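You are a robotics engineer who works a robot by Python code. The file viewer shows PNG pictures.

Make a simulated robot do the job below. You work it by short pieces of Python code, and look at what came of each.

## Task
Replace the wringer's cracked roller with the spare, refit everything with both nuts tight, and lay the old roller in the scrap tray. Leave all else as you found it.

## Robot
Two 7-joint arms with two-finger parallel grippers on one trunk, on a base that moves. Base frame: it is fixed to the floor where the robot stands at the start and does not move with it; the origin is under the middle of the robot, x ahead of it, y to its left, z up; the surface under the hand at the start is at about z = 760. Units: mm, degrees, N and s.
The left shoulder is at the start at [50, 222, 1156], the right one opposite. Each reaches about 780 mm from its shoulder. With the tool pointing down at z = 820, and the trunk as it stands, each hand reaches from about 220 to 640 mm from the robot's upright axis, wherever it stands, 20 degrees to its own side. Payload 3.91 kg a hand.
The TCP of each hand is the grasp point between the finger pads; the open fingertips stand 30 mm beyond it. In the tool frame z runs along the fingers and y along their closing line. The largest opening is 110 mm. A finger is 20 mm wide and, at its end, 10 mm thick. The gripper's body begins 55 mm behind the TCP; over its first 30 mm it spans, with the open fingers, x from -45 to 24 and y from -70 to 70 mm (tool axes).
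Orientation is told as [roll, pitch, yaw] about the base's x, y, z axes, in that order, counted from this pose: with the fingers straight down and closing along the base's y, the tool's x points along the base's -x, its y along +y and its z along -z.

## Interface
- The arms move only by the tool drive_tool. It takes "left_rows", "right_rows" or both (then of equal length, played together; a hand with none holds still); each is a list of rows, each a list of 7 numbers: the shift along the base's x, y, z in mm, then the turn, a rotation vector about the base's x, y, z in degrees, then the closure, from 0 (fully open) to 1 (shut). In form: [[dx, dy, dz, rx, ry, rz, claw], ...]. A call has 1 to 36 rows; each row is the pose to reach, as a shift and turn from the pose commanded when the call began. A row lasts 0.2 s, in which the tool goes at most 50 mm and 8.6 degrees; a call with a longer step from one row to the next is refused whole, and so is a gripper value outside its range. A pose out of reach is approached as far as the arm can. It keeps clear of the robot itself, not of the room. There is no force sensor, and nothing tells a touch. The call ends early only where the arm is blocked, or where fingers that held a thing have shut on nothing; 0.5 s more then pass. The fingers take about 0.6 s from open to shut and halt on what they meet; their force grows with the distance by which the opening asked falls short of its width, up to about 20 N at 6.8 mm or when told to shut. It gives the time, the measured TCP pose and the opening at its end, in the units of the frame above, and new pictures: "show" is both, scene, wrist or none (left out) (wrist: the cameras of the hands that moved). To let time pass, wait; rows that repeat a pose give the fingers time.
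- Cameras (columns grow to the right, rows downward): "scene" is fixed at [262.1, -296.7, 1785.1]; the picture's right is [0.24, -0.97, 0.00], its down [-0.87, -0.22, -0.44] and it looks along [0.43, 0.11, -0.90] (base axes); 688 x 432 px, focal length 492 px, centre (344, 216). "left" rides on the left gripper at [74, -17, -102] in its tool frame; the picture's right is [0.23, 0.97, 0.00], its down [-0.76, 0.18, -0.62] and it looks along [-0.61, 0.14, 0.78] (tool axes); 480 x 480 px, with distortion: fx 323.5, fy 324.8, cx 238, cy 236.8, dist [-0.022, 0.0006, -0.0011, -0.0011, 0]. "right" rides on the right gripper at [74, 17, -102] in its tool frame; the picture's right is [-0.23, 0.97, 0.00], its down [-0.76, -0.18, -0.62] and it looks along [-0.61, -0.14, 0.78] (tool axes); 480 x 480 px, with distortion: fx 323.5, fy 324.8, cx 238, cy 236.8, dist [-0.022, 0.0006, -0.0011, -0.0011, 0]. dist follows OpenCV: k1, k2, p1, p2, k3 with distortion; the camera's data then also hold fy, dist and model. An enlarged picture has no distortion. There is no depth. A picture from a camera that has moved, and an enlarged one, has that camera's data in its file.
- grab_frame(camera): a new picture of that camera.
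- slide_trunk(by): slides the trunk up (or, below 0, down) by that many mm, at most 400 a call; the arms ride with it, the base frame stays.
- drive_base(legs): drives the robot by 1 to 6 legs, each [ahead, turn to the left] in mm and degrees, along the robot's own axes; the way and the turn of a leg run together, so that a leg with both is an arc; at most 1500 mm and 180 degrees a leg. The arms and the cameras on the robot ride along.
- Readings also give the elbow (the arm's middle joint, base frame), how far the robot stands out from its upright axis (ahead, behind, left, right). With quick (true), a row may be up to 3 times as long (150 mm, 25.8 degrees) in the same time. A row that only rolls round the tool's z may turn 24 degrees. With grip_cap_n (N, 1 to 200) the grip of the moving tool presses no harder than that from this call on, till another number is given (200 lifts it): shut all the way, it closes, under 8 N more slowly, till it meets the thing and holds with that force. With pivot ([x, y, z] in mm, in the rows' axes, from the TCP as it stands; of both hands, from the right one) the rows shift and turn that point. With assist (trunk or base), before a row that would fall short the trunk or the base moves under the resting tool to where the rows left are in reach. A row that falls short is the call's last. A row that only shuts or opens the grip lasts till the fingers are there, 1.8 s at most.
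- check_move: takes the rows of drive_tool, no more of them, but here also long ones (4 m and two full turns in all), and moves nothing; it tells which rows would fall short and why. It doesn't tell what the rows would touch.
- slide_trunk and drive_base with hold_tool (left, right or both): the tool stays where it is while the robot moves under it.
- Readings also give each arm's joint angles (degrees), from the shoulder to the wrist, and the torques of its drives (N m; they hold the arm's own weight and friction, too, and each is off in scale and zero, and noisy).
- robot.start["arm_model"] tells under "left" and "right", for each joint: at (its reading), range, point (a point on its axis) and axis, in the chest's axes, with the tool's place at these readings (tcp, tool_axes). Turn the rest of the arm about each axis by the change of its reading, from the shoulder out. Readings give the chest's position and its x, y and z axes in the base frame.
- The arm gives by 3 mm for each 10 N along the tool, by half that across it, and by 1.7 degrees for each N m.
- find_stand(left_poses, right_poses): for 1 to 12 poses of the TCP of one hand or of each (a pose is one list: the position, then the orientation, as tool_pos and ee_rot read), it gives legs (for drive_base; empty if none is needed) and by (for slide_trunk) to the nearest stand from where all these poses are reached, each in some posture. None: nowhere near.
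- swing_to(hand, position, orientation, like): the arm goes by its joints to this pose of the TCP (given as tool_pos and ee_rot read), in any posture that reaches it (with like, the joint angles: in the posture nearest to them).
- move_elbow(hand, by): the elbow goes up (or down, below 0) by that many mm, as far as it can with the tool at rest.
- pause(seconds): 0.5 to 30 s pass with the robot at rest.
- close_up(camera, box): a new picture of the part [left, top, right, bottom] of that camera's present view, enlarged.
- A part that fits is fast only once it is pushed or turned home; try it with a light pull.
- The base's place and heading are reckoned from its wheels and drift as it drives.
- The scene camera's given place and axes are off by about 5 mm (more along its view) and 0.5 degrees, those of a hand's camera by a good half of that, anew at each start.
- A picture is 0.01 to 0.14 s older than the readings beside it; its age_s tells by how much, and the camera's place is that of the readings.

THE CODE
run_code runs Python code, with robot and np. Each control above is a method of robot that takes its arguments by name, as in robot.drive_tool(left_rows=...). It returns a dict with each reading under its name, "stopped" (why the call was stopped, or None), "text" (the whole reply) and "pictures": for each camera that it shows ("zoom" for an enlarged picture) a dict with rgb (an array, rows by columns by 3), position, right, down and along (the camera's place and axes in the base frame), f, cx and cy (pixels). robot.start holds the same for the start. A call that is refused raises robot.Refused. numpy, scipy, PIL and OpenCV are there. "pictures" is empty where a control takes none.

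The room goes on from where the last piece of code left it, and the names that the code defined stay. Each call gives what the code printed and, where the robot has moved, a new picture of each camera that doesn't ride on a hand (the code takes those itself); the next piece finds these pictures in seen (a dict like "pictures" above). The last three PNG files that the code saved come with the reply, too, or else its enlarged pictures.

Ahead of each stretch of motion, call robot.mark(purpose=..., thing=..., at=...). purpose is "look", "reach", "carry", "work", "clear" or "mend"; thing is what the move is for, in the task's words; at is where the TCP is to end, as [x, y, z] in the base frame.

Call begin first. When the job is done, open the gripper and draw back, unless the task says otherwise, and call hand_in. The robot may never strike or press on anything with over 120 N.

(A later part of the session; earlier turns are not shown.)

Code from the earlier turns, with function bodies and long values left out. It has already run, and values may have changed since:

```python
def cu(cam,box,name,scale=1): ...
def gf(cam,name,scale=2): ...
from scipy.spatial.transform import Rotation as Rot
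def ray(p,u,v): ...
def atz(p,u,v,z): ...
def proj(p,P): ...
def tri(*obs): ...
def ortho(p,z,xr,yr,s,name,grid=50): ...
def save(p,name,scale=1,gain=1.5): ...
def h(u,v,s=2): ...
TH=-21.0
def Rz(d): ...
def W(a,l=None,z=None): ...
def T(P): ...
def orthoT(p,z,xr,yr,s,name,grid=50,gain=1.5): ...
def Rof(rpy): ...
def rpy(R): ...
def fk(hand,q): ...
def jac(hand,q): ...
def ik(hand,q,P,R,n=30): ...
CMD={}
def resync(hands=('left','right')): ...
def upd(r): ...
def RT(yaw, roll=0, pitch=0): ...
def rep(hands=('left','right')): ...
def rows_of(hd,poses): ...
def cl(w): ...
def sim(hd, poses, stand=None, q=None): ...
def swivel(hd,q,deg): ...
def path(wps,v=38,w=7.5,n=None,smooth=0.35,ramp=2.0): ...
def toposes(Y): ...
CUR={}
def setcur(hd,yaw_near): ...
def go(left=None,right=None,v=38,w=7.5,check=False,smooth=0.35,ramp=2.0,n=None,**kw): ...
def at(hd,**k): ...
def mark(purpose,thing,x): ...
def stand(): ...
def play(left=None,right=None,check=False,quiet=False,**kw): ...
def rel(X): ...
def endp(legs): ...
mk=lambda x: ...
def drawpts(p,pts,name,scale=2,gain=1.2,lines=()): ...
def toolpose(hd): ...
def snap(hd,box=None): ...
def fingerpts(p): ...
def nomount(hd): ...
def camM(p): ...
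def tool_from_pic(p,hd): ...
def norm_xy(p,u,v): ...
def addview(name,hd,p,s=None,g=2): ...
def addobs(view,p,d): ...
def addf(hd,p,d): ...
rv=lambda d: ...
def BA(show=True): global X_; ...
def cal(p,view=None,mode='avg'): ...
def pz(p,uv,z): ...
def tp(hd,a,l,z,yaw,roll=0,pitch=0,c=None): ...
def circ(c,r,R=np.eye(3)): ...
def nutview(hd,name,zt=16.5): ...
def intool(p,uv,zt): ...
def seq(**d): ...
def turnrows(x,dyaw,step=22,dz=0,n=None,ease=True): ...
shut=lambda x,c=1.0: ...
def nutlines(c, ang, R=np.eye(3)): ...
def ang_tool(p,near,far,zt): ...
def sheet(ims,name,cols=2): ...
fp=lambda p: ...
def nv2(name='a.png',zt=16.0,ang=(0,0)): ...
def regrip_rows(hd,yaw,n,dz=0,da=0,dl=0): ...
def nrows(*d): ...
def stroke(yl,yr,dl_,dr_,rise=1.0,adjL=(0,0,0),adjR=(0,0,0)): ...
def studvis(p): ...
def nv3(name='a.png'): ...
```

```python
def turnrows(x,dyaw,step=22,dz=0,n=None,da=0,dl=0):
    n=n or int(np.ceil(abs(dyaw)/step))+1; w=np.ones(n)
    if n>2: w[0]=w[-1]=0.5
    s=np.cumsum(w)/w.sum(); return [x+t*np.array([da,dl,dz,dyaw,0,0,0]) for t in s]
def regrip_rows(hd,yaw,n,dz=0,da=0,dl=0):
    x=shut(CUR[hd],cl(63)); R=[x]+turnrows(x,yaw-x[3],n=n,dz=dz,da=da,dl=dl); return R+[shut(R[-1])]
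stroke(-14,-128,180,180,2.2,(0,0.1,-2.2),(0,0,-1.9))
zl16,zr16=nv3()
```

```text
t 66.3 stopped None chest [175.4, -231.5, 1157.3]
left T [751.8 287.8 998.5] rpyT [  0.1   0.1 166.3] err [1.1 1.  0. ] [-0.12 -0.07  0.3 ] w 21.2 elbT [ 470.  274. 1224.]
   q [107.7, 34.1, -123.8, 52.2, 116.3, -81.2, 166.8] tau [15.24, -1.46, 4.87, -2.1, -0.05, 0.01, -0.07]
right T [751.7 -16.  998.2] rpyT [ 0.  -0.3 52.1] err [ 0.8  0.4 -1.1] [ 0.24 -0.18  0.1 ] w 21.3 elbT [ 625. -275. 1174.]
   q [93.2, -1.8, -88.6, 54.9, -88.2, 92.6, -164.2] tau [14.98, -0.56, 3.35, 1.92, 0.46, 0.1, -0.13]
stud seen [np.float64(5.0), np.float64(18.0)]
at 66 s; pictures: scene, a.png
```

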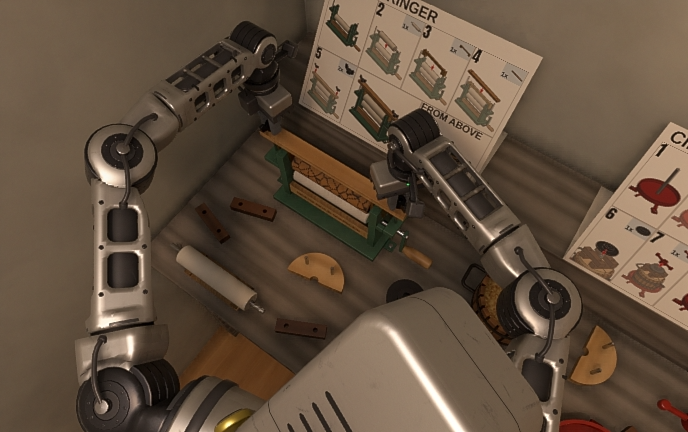

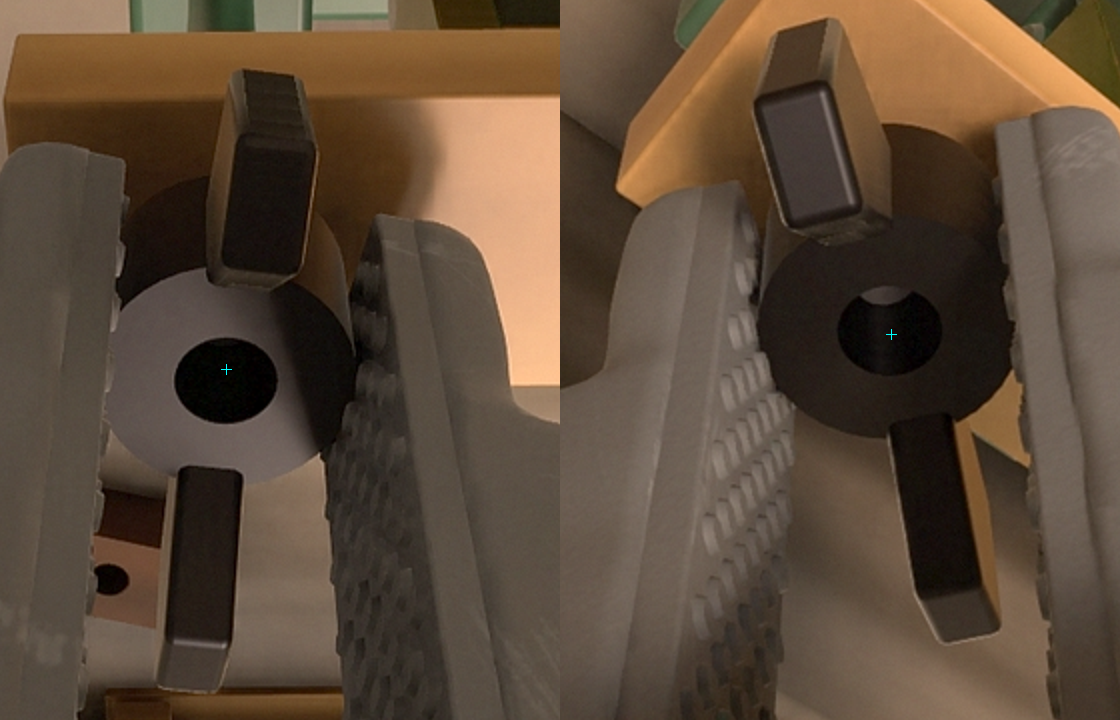

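```python
NUTOFF={hd:CUR[hd].copy() for hd in CUR}; print(NUTOFF)
mark('carry','nuts',at('left',dz=4))
go(left=[at('left',dz=4)],right=[at('right',dz=4)],v=3)
zl17,zr17=nv3(); s17=cu('scene',[245,108,315,178],'c.png',1.5)
```

```text
{'left': array([750.65355614, 286.83195459, 998.48173504, 166.        ,   0.        ,   0.        ,   1.        ]), 'right': array([750.93656034, -16.38445509, 999.32824084,  52.        ,   0.        ,   0.        ,   1.        ])}
t 67.1 stopped None chest [175.7, -231.4, 1157.2]
left T [ 751.7  288.7 1002. ] rpyT [  0.    0.1 166.2] err [ 1.   1.8 -0.5] [-0.02 -0.1   0.2 ] w 21.2 elbT [ 467.  273. 1226.]
   q [108.1, 34.2, -123.6, 52.4, 116.2, -81.5, 166.8] tau [15.11, -0.89, 5.1, -2.34, 0.13, -0.05, -0.07]
right T [ 750.8  -14.6 1001.6] rpyT [ 0.  -0.4 52. ] err [-0.1  1.8 -1.7] [ 0.32 -0.25  0.  ] w 21.3 elbT [ 624. -275. 1177.]
   q [93.6, -1.6, -88.5, 55.2, -88.0, 92.8, -163.9] tau [16.24, 0.14, 3.39, 2.1, 0.48, 0.17, -0.03]
stud seen [np.float64(5.0), np.float64(3.5)]
at 67 s; pictures: scene, a.png, c.png
```

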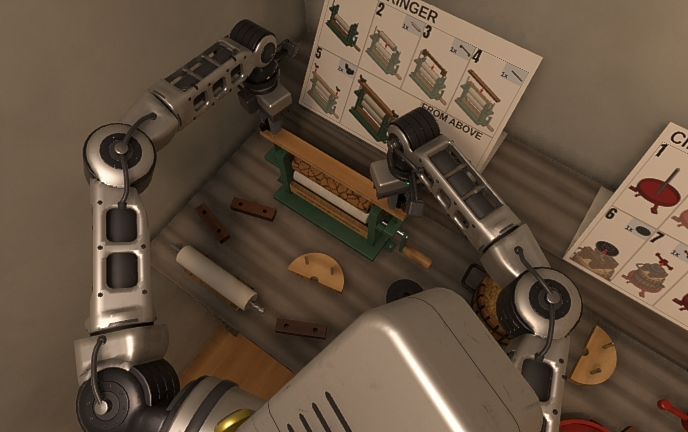

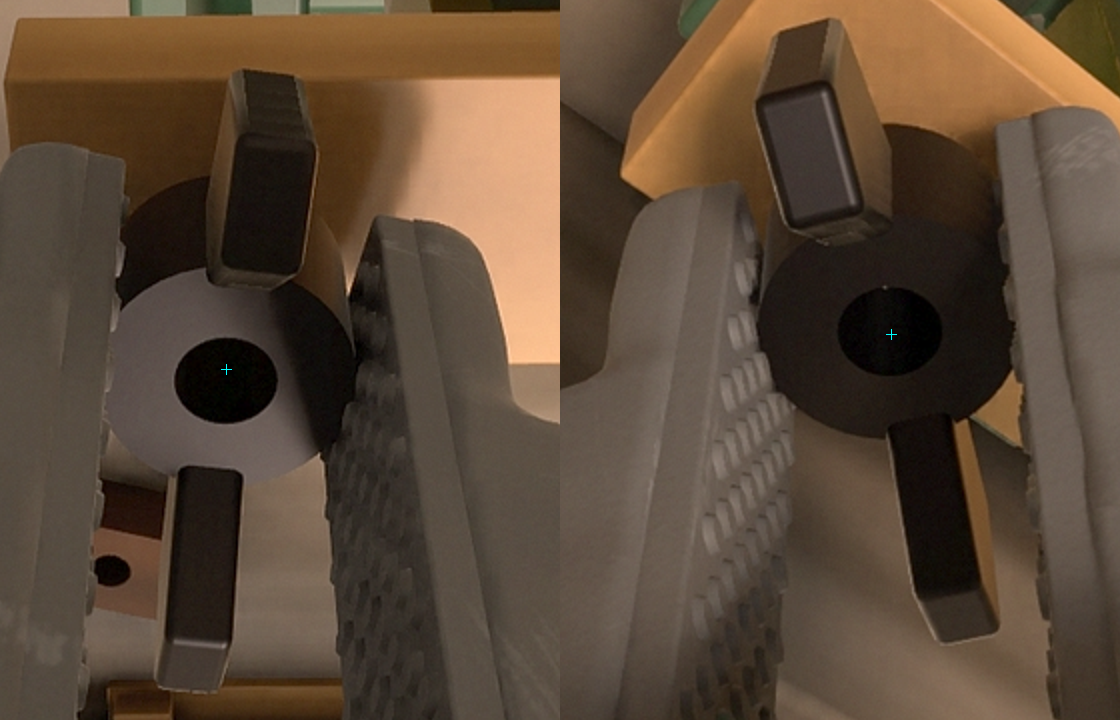

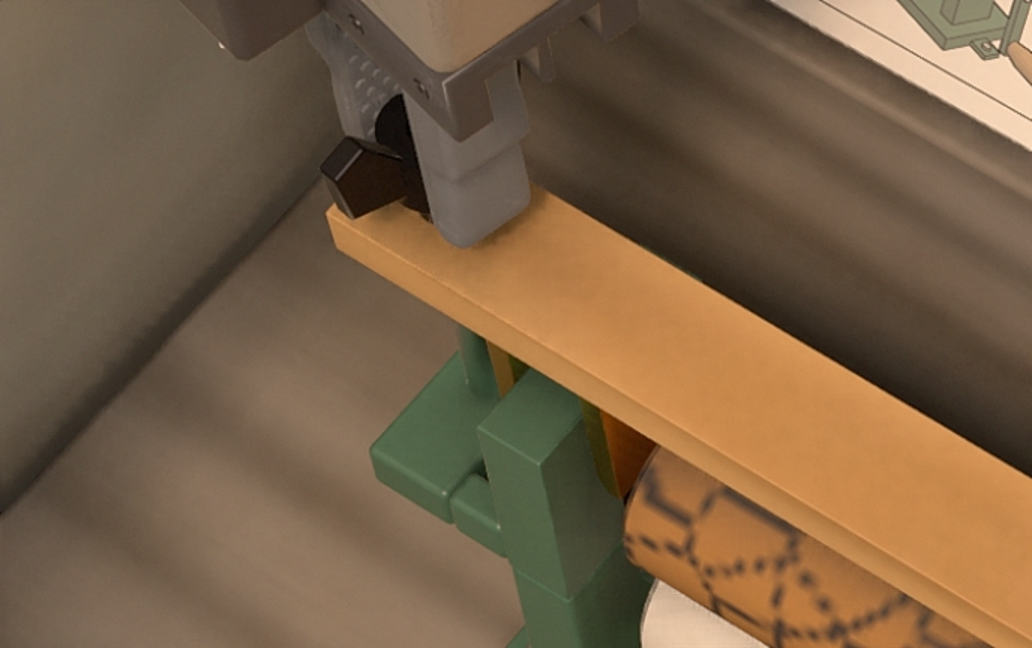

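```python
def gate(left=None,right=None,**kw):
    if left is not None:
        v=kw.get('v',38); y=path([CUR['left']]+[np.array(x,float) for x in left],v['left'] if isinstance(v,dict) else v,kw.get('w',7.5)); m=max(x[2][1] for x in sim('left',toposes(y))); print('predicted left elbow l',m); assert m<340
    r=go(left=left,right=right,check=True,**kw); assert 'every row is in reach' in r['text']
    return go(left=left,right=right,**kw)
PL=np.array([628,195,791.3,90,0,0,1.]);PR=np.array([635,-33,791.9,-30,0,0,1.])
dz=lambda x,d:x+np.array([0,0,d,0,0,0,0])
mark('carry','nuts',PL)
gate(left=[at('left',z=1030),[655,215,1005,132,0,0,1],dz(PL,25),PL],right=[at('right',z=1030),[655,-30,1005,18,0,0,1],dz(PR,25),PR],v=[14,40,40,10],w=8.2)
zl18,zr18=nv2()
```

```text
predicted left elbow l 326.0
17 rows: every row is in reach
t 70.8 stopped None chest [175.4, -231.4, 1157.7]
left T [630.1 195.6 790.9] rpyT [-0.1 -0.1 90. ] err [ 2.1  0.6 -0.4] [ 0.1 -0.1 -0. ] w 21.2 elbT [ 424.  320. 1142.]
   q [89.1, 46.9, -123.3, 92.9, 87.2, -56.2, 126.1] tau [12.29, 0.25, 5.84, 0.3, 0.02, 0.06, 0.01]
right T [635.1 -31.6 790.7] rpyT [ -0.3  -0.1 -29.9] err [ 0.1  1.4 -1.2] [-0.31  0.06  0.1 ] w 21.3 elbT [ 617. -305. 1064.]
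   q [73.2, 3.8, -102.8, 79.2, -104.5, 74.0, -59.6] tau [13.24, -1.75, 3.41, 2.66, -0.06, -0.14, -0.04]
at 71 s; pictures: scene, a.png
```

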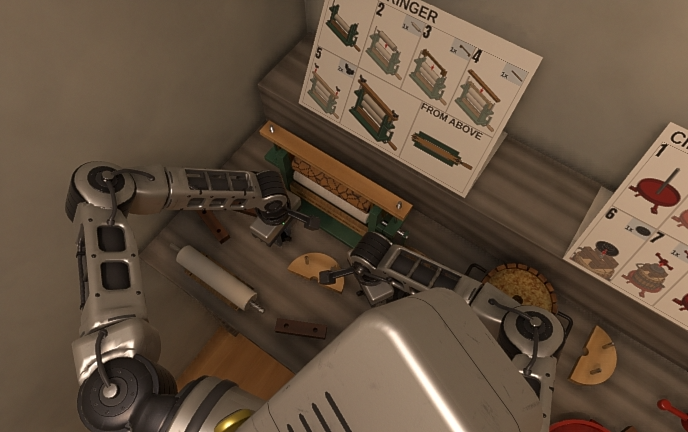

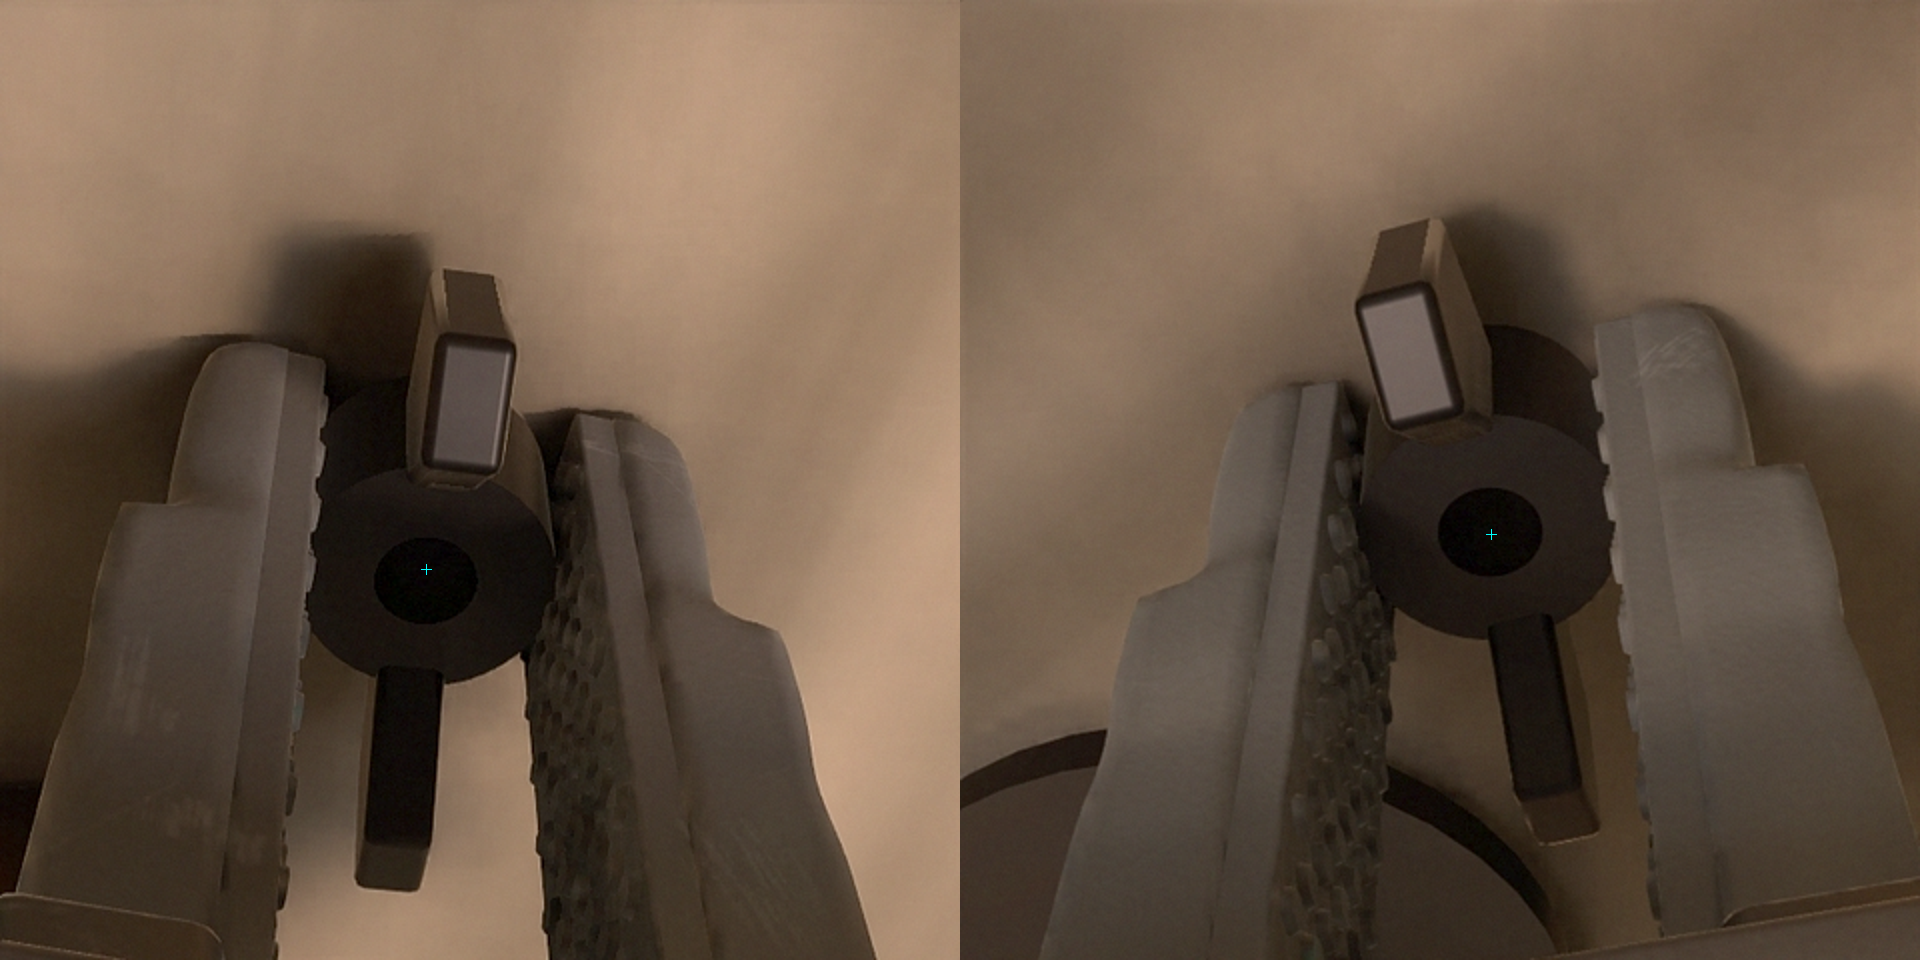

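```python
SB={'L':[245,108,315,178],'R':[360,182,440,262]}
sL19=cu('scene',SB['L'],'a.png',2); sR19=cu('scene',SB['R'],'b.png',2)
for o in sim('left',[(W(628,195,900),RT(90)),(W(600,260,1050),RT(0)),(W(751,136,960),RT(-90)),(W(548,136,830),RT(-90)),(W(751,136,910),RT(-90)),(W(751,136,1030),RT(-90)),(W(600,50,1030),RT(-90)),(W(530,-215,900),RT(-92)),(W(530,-215,800),RT(-92)),(W(530,-215,900),RT(-92)),(W(478,244,900),RT(-90)),(W(478,244,800),RT(-90))]):print(o)
for o in sim('right',[(W(635,-33,1000),RT(-60,10)),(W(751,125,1010),RT(-90,30)),(W(751,125,968),RT(-90,30)),(W(740,-230,1080),RT(-90,30))]):print(o)
```

```text
(array([ 103.,   53., -120.,  102.,   94.,  -69.,  125.]), np.float64(0.0), array([ 396.,  334., 1190.]))
(array([ 119.,   65., -111.,  101.,  103.,  -93.,   23.]), np.float64(0.0), array([ 328.,  356., 1220.]))
(array([  98.,   29., -106.,   70.,  101.,  -81.,  -62.]), np.float64(0.0), array([ 490.,  252., 1191.]))
(array([  91.,   55., -120.,  119.,   75.,  -64.,  -34.]), np.float64(0.0), array([ 390.,  339., 1150.]))
(array([  94.,   28., -109.,   69.,   99.,  -76.,  -62.]), np.float64(0.0), array([ 494.,  249., 1169.]))
(array([ 105.,   29., -105.,   69.,  105.,  -88.,  -63.]), np.float64(0.0), array([ 485.,  249., 1223.]))
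(array([ 112.,   40., -104.,  114.,  106.,  -84.,  -30.]), np.float64(0.0), array([ 441.,  289., 1244.]))
(array([  97.,  -11., -108.,  100.,   94.,  -70.,    6.]), np.float64(0.0), array([ 549.,   56., 1187.]))
(array([  86.,  -15., -120.,   92.,   84.,  -62.,    6.]), np.float64(0.0), array([ 547.,   38., 1128.]))
(array([  97.,  -11., -108.,  100.,   94.,  -70.,    6.]), np.float64(0.0), array([ 549.,   56., 1187.]))
(array([ 121.,   87., -138.,  129.,   81.,  -76.,  -59.]), np.float64(0.0), array([ 229.,  372., 1161.]))
(array([ 106.,   75., -145.,  120.,   71.,  -54.,  -52.]), np.float64(0.0), array([ 288.,  371., 1166.]))
(array([ 90.,  13., -84.,  97., -90.,  86., -26.]), np.float64(0.0), array([ 637., -353., 1158.]))
(array([ 87., -15., -76.,  36., -89.,  70., -30.]), np.float64(0.0), array([ 597., -213., 1148.]))
(array([ 83., -15., -78.,  36., -90.,  66., -32.]), np.float64(0.0), array([ 595., -213., 1126.]))
(array([ 85.,  52., -66.,  99., -75.,  84., -31.]), np.float64(0.0), array([ 576., -542., 1148.]))
at 71 s; pictures: a.png, b.png
```

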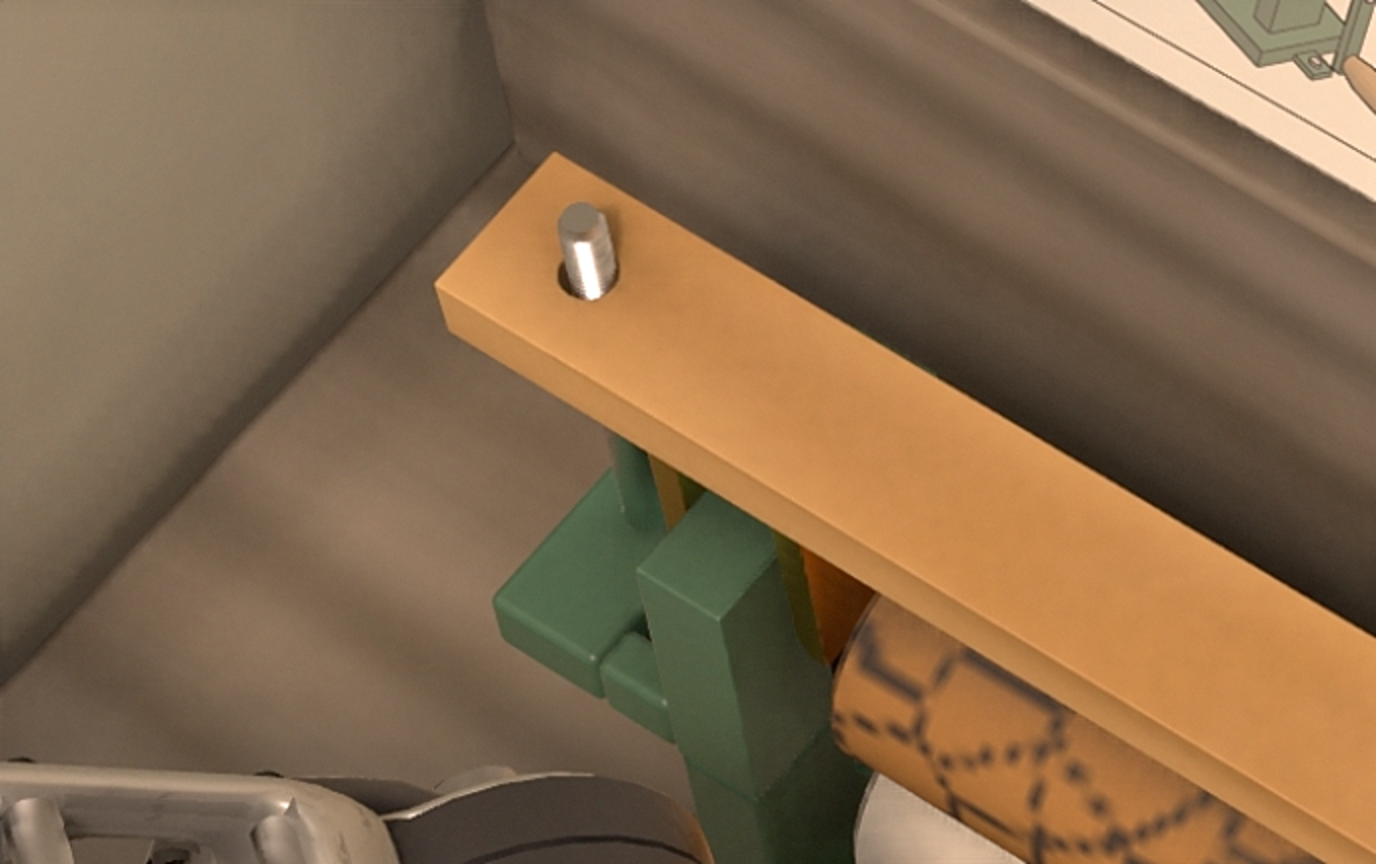

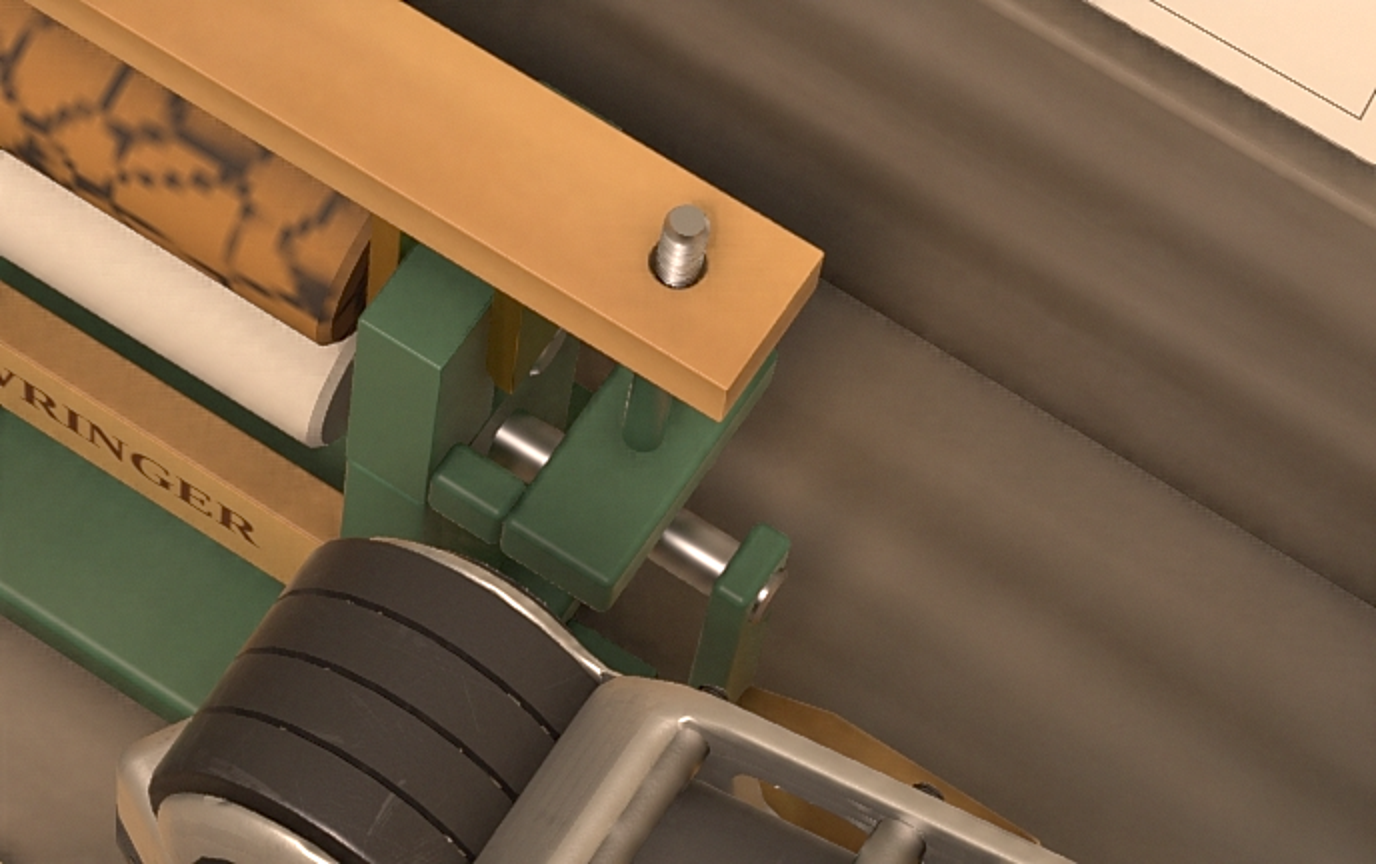

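```python
s1=cal(sL19);s2=cal(sR19)
cs=[pz(s1,(435,287),959.6),pz(s1,(555,151),959.6),pz(s2,(727,390),959.6),pz(s2,(825,254),959.6)];print(cs,np.mean(cs,0))
print('stud tips',pz(s1,(579,216),973.5),pz(s2,(687,220),973.5))
TILT=33
def tilted(hd,a,l,z,yaw,tilt,depth,c=None):
    ax=Rz(-TH)@RT(yaw,tilt)[:,2]; q=np.array([a,l,z])-depth*ax; return tp(hd,*q,yaw,tilt,0,c)
OFF={'left':np.array([1.2,1.2,0.0]),'right':np.array([-0.2,1.0,-0.8])}
GB=tilted('right',750.5,135.8,952.8,-90.2,TILT,16,cl(54))
mark('clear','nuts',dz(PL,60))
seq(left=[shut(PL,cl(36))],right=[shut(PR,cl(36))],quiet=True)
zl19,zr19=nv2('c.png')
mark('reach','top bar',GB)
gate(left=[at('left',z=850),[645,235,985,35,0,0,cl(40)],[700,292,1045,-90,0,0,cl(44)]],right=[at('right',z=850),[640,-10,1000,-55,10,0,cl(50)],[710,70,1040,-80,26,0,cl(54)],dz(GB,50)],w=8.3)
L20=snap('left');R20=snap('right')
def barlines(a,l,z,yaw=0,roll=0):
    Q=Rz(yaw)@rv([roll,0,0]);c=np.array([a,l,z])
    L=[np.array([[15.9,171.3,0],[15.9,-171.3,0],[-15.9,-171.3,0],[-15.9,171.3,0],[15.9,171.3,0]]),circ([0,151.7,0],5),circ([0,-151.7,0],5)]
    L[0]=np.concatenate([np.linspace(L[0][i],L[0][i+1],20) for i in range(4)])
    return [W(x@Q.T+c) for x in L]
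drawpts(cal(L20),[],'a.png',lines=barlines(750.5,135.8,959.6,-0.1));drawpts(cal(R20),[],'b.png',lines=barlines(750.5,135.8,959.6,-0.1))
```

```text
[array([733.9, 306.5, 959.6]), array([766.5, 307.3, 959.6]), array([733.9, -35.7, 959.6]), array([765.7, -35.9, 959.6])] [750.   135.55 959.6 ]
stud tips [751.6 287.9 973.5] [751.  -15.4 973.5]
predicted left elbow l 339.0
26 rows: left hand would fall short: row 26 (row 26: joint 3, 7 at its end (1 is at the shoulder); short by 1.0 mm and 98.0 degrees; another posture of the arm reaches the last pose; with assist the robot looks for a place from which the rows are in reach)
Traceback (most recent call last):
  File "code36", line 14, in <module>
    gate(left=[at('left',z=850),[645,235,985,35,0,0,cl(40)],[700,292,1045,-90,0,0,cl(44)]],right=[at('right',z=850),[640,-10,1000,-55,10,0,cl(50)],[710,70,1040,-80,26,0,cl(54)],dz(GB,50)],w=8.3)
    ~~~~^^^^^^^^^^^^^^^^^^^^^^^^^^^^^^^^^^^^^^^^^^^^^^^^^^^^^^^^^^^^^^^^^^^^^^^^^^^^^^^^^^^^^^^^^^^^^^^^^^^^^^^^^^^^^^^^^^^^^^^^^^^^^^^^^^^^^^^^^^^^^^^^^^^^^^^^^^^^^^^^^^^^^^^^^^^^^^^^^^^^^^^^^^
  File "code34", line 5, in gate
    r=go(left=left,right=right,check=True,**kw); assert 'every row is in reach' in r['text']
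                                                        ^^^^^^^^^^^^^^^^^^^^^^^^^^^^^^^^^^^^
AssertionError
at 71 s; pictures: scene, c.png
```

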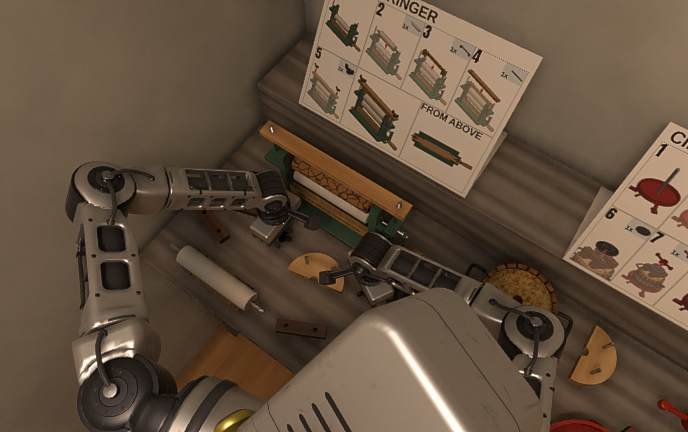

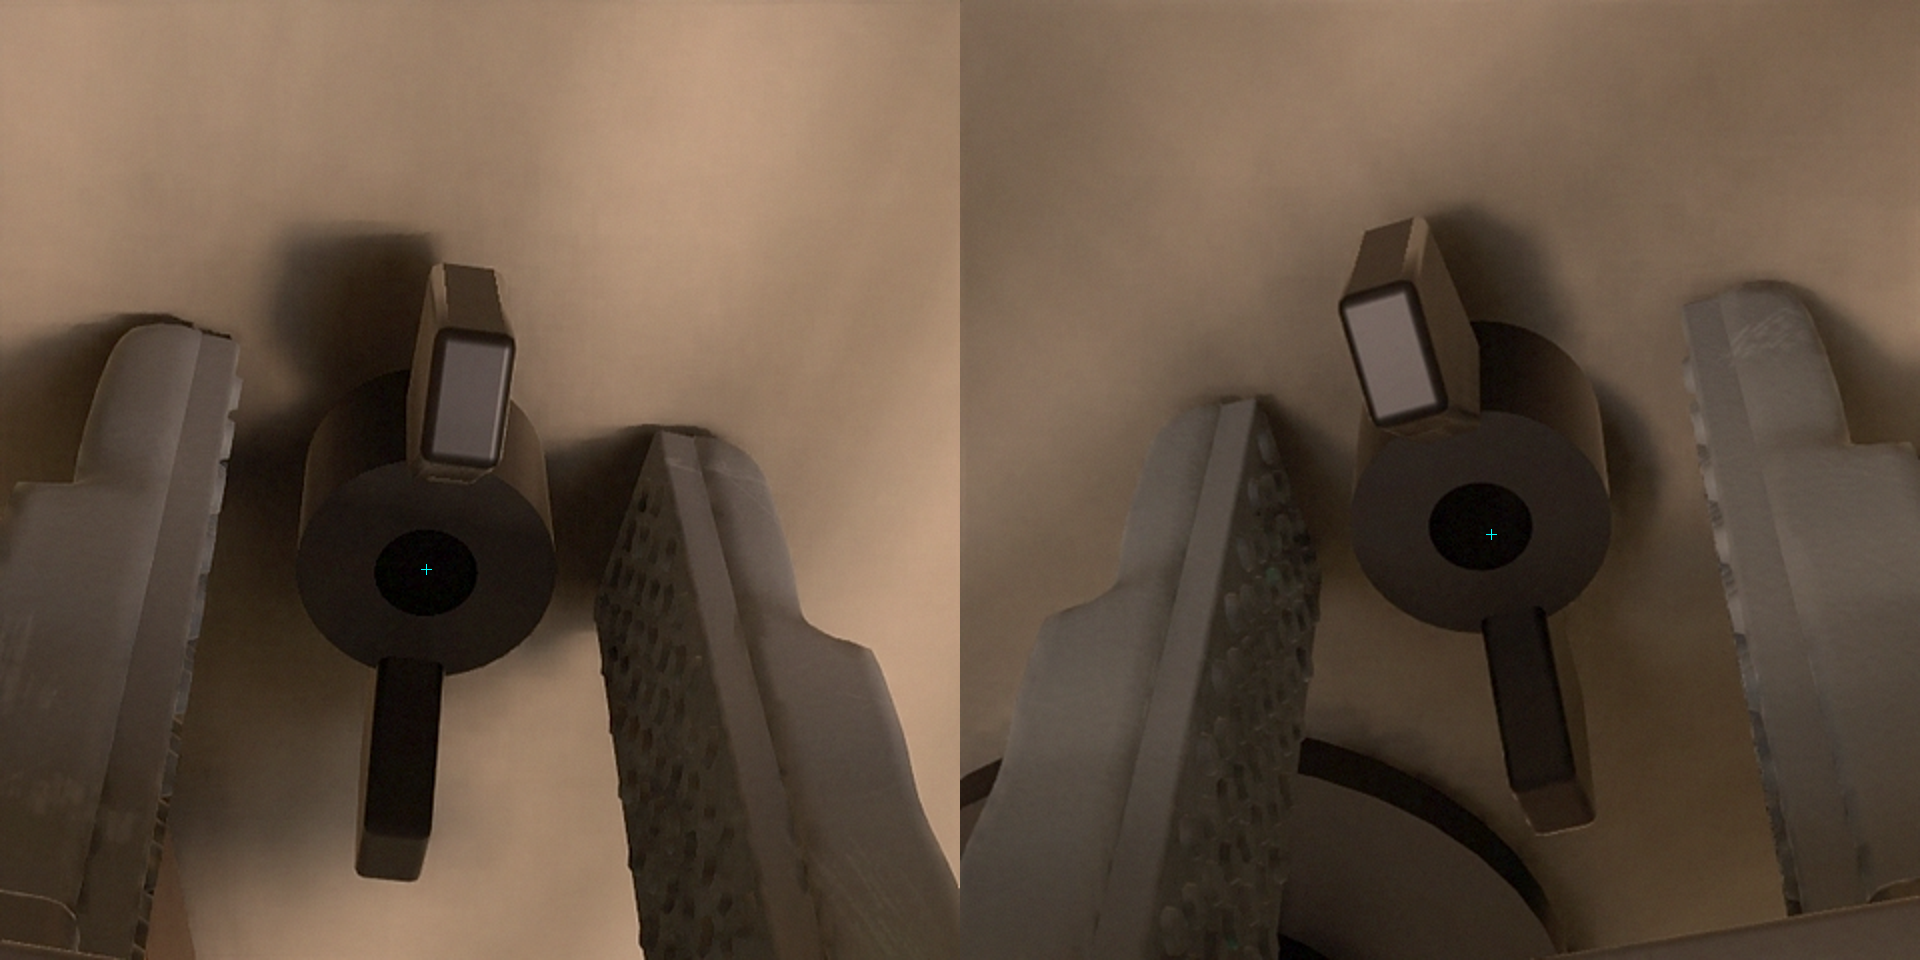

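```python
def rows_of(hd,poses):
    P0,Rc,_=CMD[hd];out=[];prev=np.zeros(3)
    for P,R,c in poses:
        r=np.degrees(Rot.from_matrix(R@Rc.T).as_rotvec());n=np.linalg.norm(r)
        if n>1e-6:
            alt=r-360*r/n
            if np.linalg.norm(alt-prev)<np.linalg.norm(r-prev): r=alt
        prev=r;out.append([*map(float,P-P0),*map(float,r),float(np.clip(c,0,1))])
    return out
GB=tilted('right',750.2,135.7,952.8,-90.1,TILT,16,cl(54))
gate(left=[at('left',z=845,da=4),[668,225,1000,35,0,0,cl(40)],[715,292,1045,-90,0,0,cl(44)]],right=[at('right',z=850),[640,-10,1000,-55,10,0,cl(50)],[710,55,1035,-80,26,0,cl(54)],GB+[0,-30,50,0,0,0,0]],w=8.3)
L20=snap('left');R20=snap('right')
def barlines(a,l,z,yaw=0,roll=0):
    Q=Rz(yaw)@rv([roll,0,0]);c=np.array([a,l,z])
    L=[np.array([[15.9,171.3,0],[15.9,-171.3,0],[-15.9,-171.3,0],[-15.9,171.3,0],[15.9,171.3,0]]),circ([0,151.7,0],5),circ([0,-151.7,0],5)]
    L[0]=np.concatenate([np.linspace(L[0][i],L[0][i+1],20) for i in range(4)])
    return [W(x@Q.T+c) for x in L]
_dp=drawpts
def drawpts(p,pts,name,scale=2,gain=1.2,lines=()):
    ok=[]
    for L in lines:
        d=np.array(L)-p['position'];m=(d@p['along'])/np.linalg.norm(d,axis=1)>0.6
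        for seg in np.split(np.arange(len(L)),np.where(np.diff(m.astype(int)))[0]+1):
            if m[seg[0]] and len(seg)>1: ok.append(np.array(L)[seg])
    return _dp(p,pts,name,scale,gain,ok)
drawpts(cal(L20),[],'a.png',lines=barlines(750.2,135.7,959.6,-0.1));drawpts(cal(R20),[],'b.png',lines=barlines(750.2,135.7,959.6,-0.1))
```

```text
predicted left elbow l 330.0
26 rows: every row is in reach
t 77.1 stopped None chest [175.2, -231.4, 1157.4]
left T [ 716.4  294.2 1046.8] rpyT [ -0.2   0.1 -90.2] err [1.4 2.2 1.8] [ 0.1  0.2 -0.2] w 41.9 elbT [ 432.  309. 1216.]
   q [106.4, 44.4, -103.9, 63.6, 101.4, -93.3, -83.4] tau [14.01, -0.93, 5.77, -0.59, 0.04, 0.07, 0.05]
right T [ 748.7   97.3 1017.1] rpyT [  0.1  33.  -90. ] err [-1.7  1.3  0.1] [-0.   -0.14  0.03] w 52.9 elbT [ 618. -262. 1136.]
   q [85.2, -4.6, -75.8, 53.0, -89.7, 68.2, -24.4] tau [15.73, 0.19, 3.08, 2.89, 0.14, -0.6, -0.05]
at 77 s; pictures: scene, a.png, b.png
```

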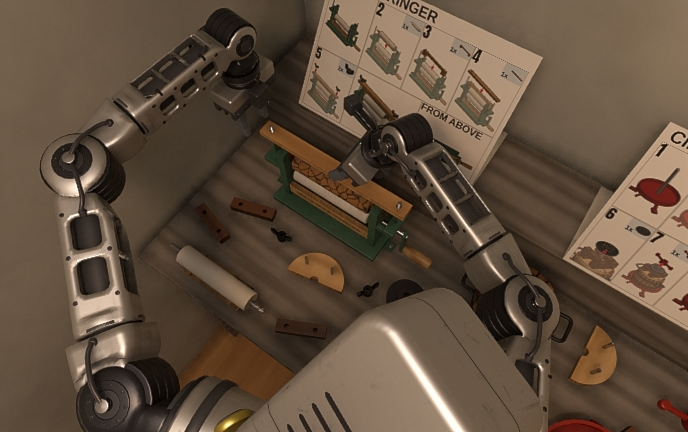

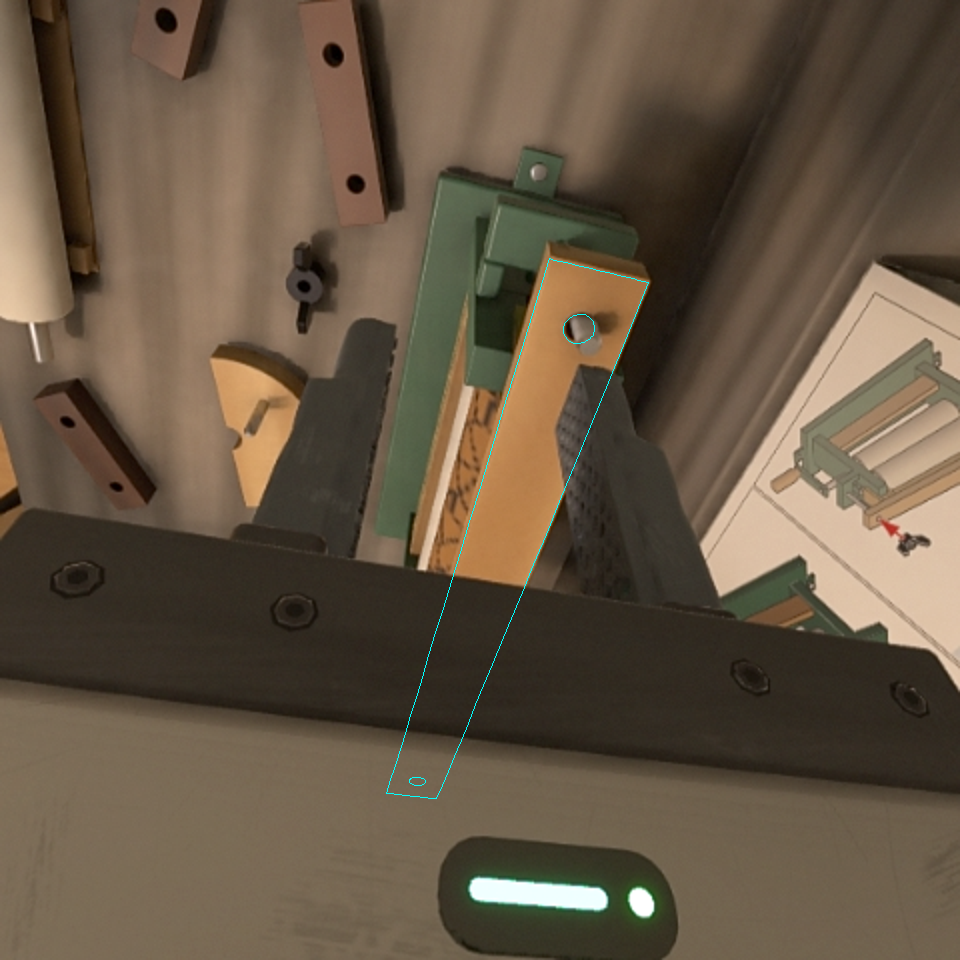

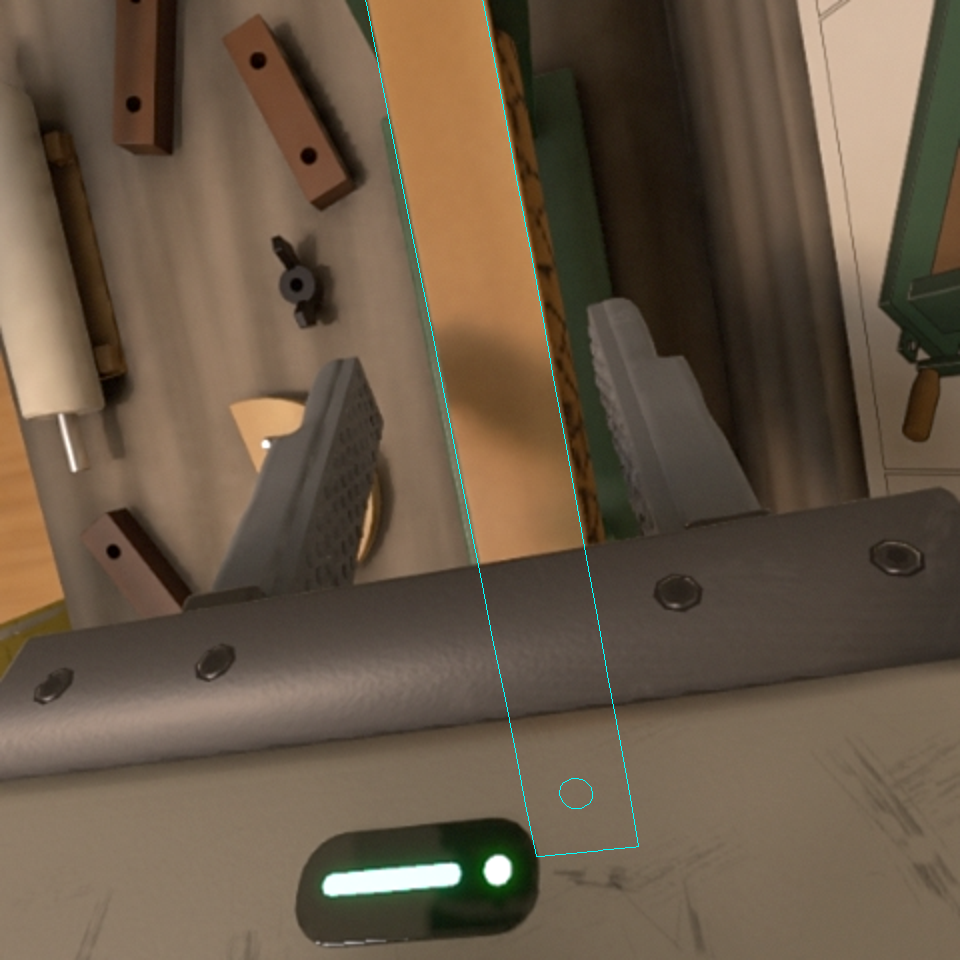

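```python
GB=GB+[0.5,0,0,0,0,0,0]
mark('reach','top bar',GB)
Y=list(path([CUR['right'],shut(GB,cl(44))],v=22)); seq(right=Y+[shut(GB)])
zr21=snap('right',[130,0,410,280]);zl21=snap('left',[230,100,350,220])
drawpts(cal(zr21),[],'a.png',lines=barlines(750.2,135.7,959.6,-0.1));drawpts(cal(zl21),[],'b.png',lines=barlines(750.2,135.7,959.6,-0.1))
def sc2(name='c.png',boxes=None,crop=None):
    ps=[snap('scene',SB[k]) for k in 'LR']
    sheet([drawpts(p,[],None,2,1.5).crop((300,0,1000,700)) for p in ps],name); return ps
sL21,sR21=sc2()
```

```text
t 79.4 stopped None chest [175.4, -231.4, 1157.4]
right T [750.9 126.6 967.1] rpyT [  0.2  33.  -90.2] err [0.  0.6 0.1] [-0.   -0.22 -0.23] w 32.0 elbT [ 603. -223. 1120.]
   q [81.4, -12.6, -77.4, 40.3, -90.6, 63.7, -30.6] tau [15.63, -0.71, 2.03, 3.51, 0.32, -0.44, -0.08]
at 79 s; pictures: scene, a.png, b.png, c.png
```

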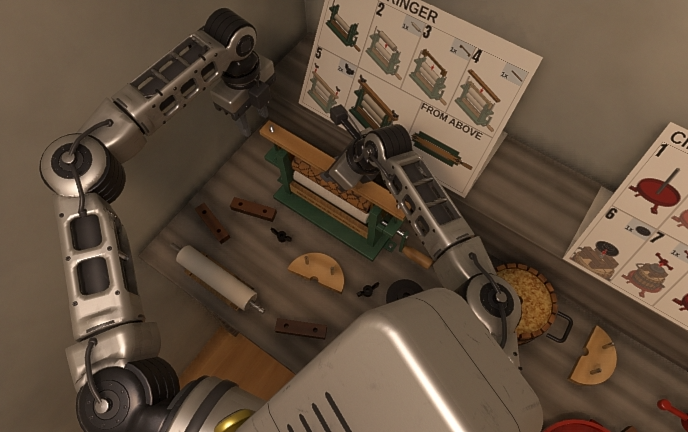

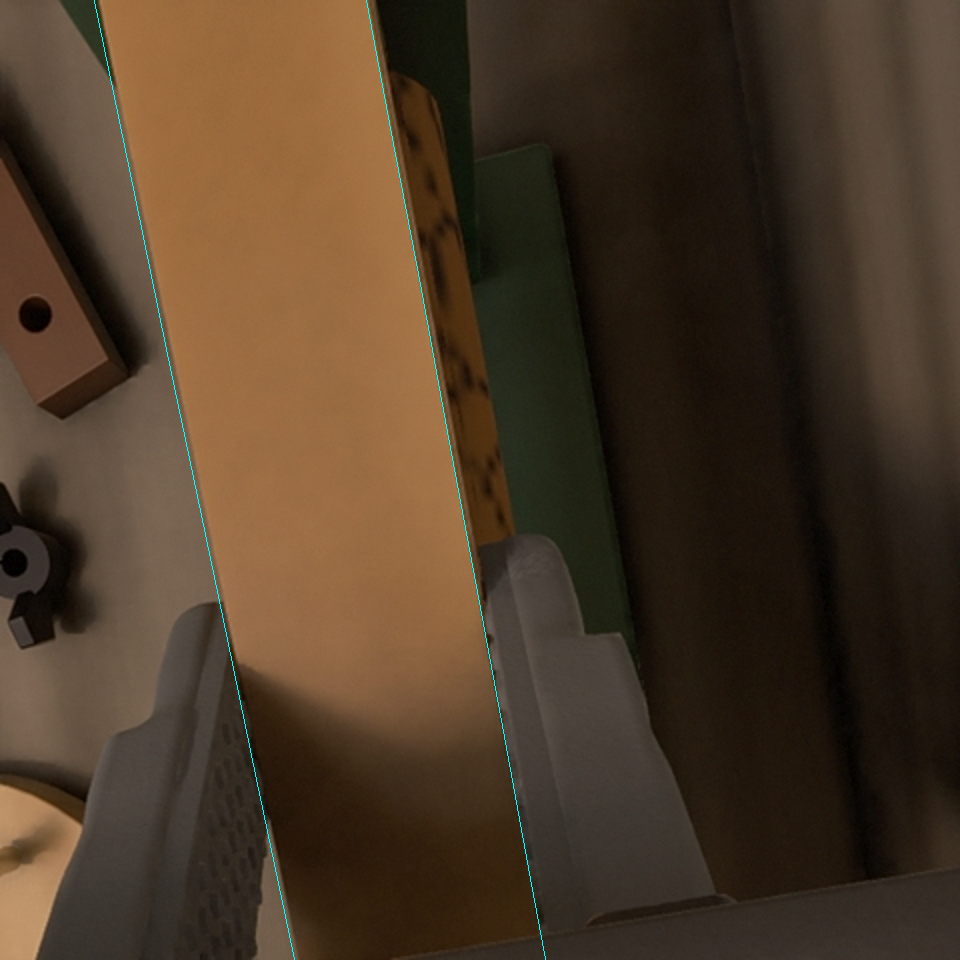

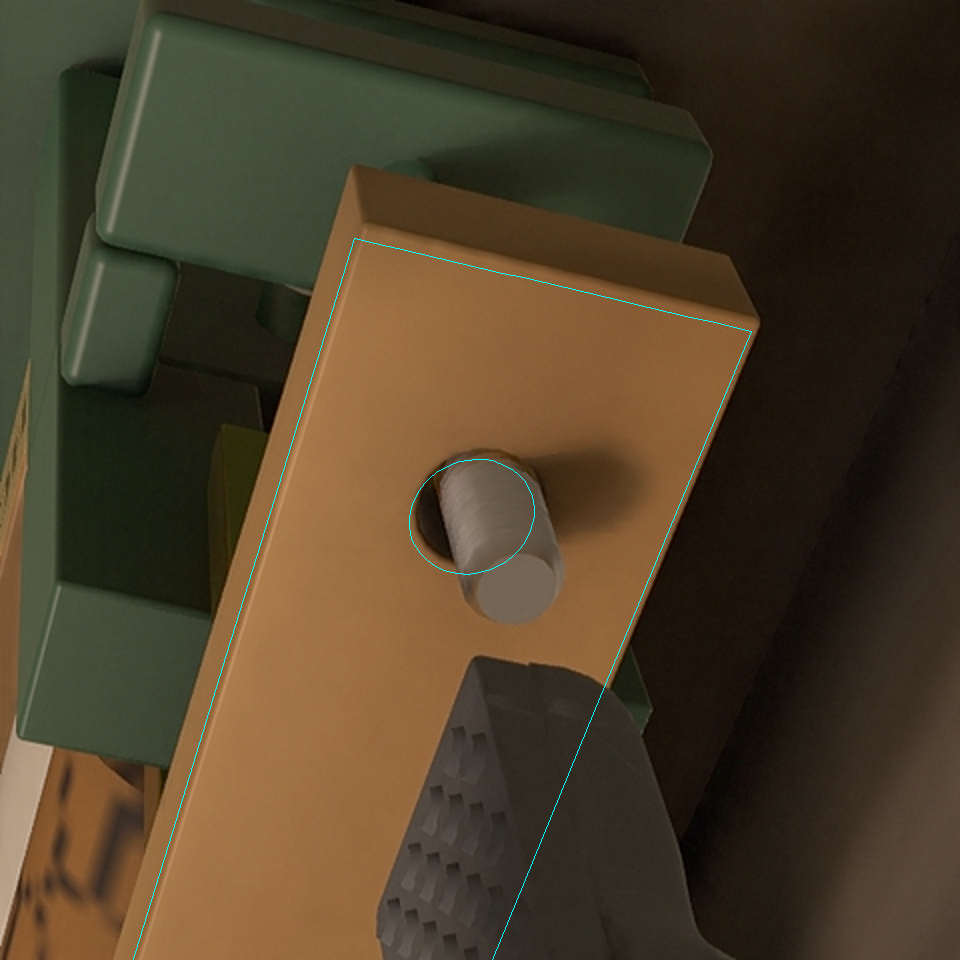

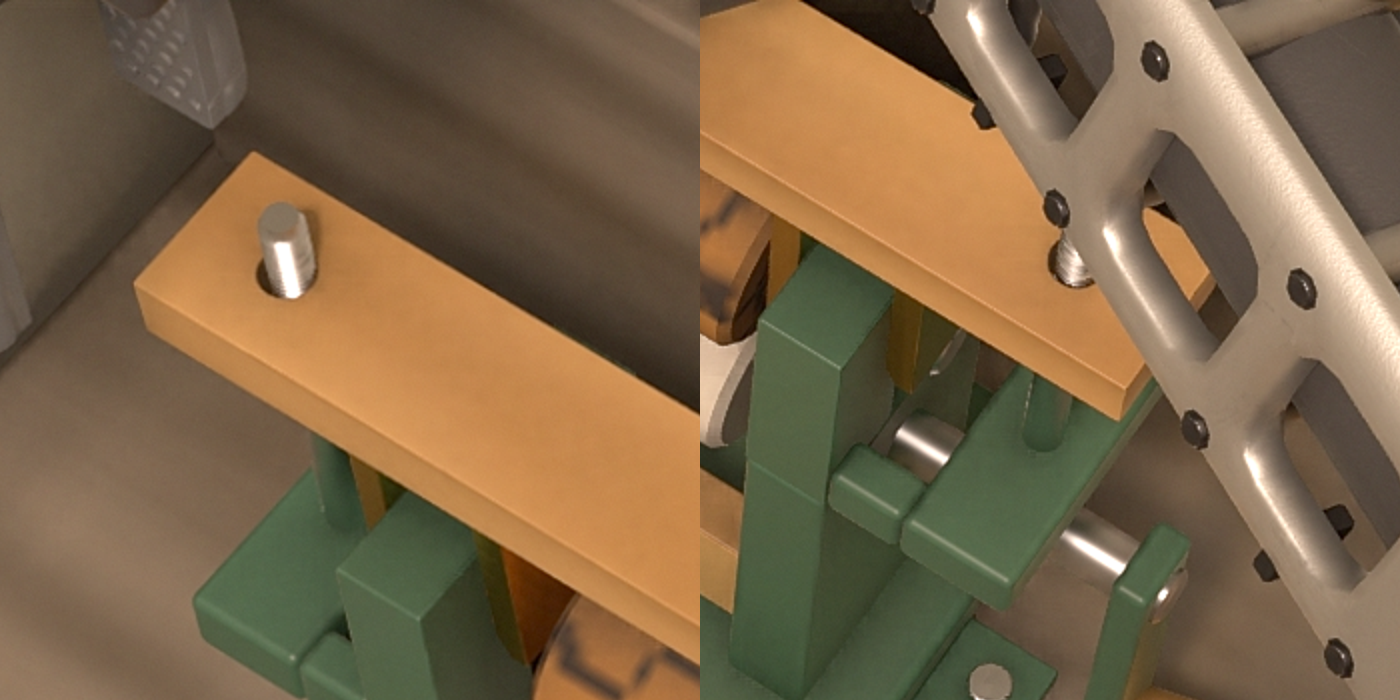

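```python
GB=shut(GB)+[0.8,0,0,0,0,0,0]
mark('carry','top bar',dz(GB,34))
go(right=[dz(GB,3),dz(GB,34)],v=7)
zl22=snap('left',[230,100,390,260]);drawpts(cal(zl22),[],'b.png',lines=barlines(751.4,136.2,993.6,-0.1))
sL22=snap('scene',SB['L']);sR22=snap('scene',SB['R'])
sheet([drawpts(cal(p),[],None,2,1.5,barlines(751.4,136.2,993.6,-0.1)).crop((300,0,1000,700)) for p in (sL22,sR22)],'c.png')
```

```text
t 81.0 stopped None chest [175.4, -231.4, 1157.4]
right T [ 751.6  126.5 1000.6] rpyT [  0.1  33.  -90.1] err [-0.1  0.6 -0.4] [-0.   -0.14 -0.07] w 32.0 elbT [ 606. -220. 1134.]
   q [84.9, -12.5, -76.0, 40.6, -89.3, 66.6, -29.5] tau [16.52, -1.1, 2.65, 2.89, 0.3, -0.57, -0.07]
at 81 s; pictures: scene, b.png, c.png
```

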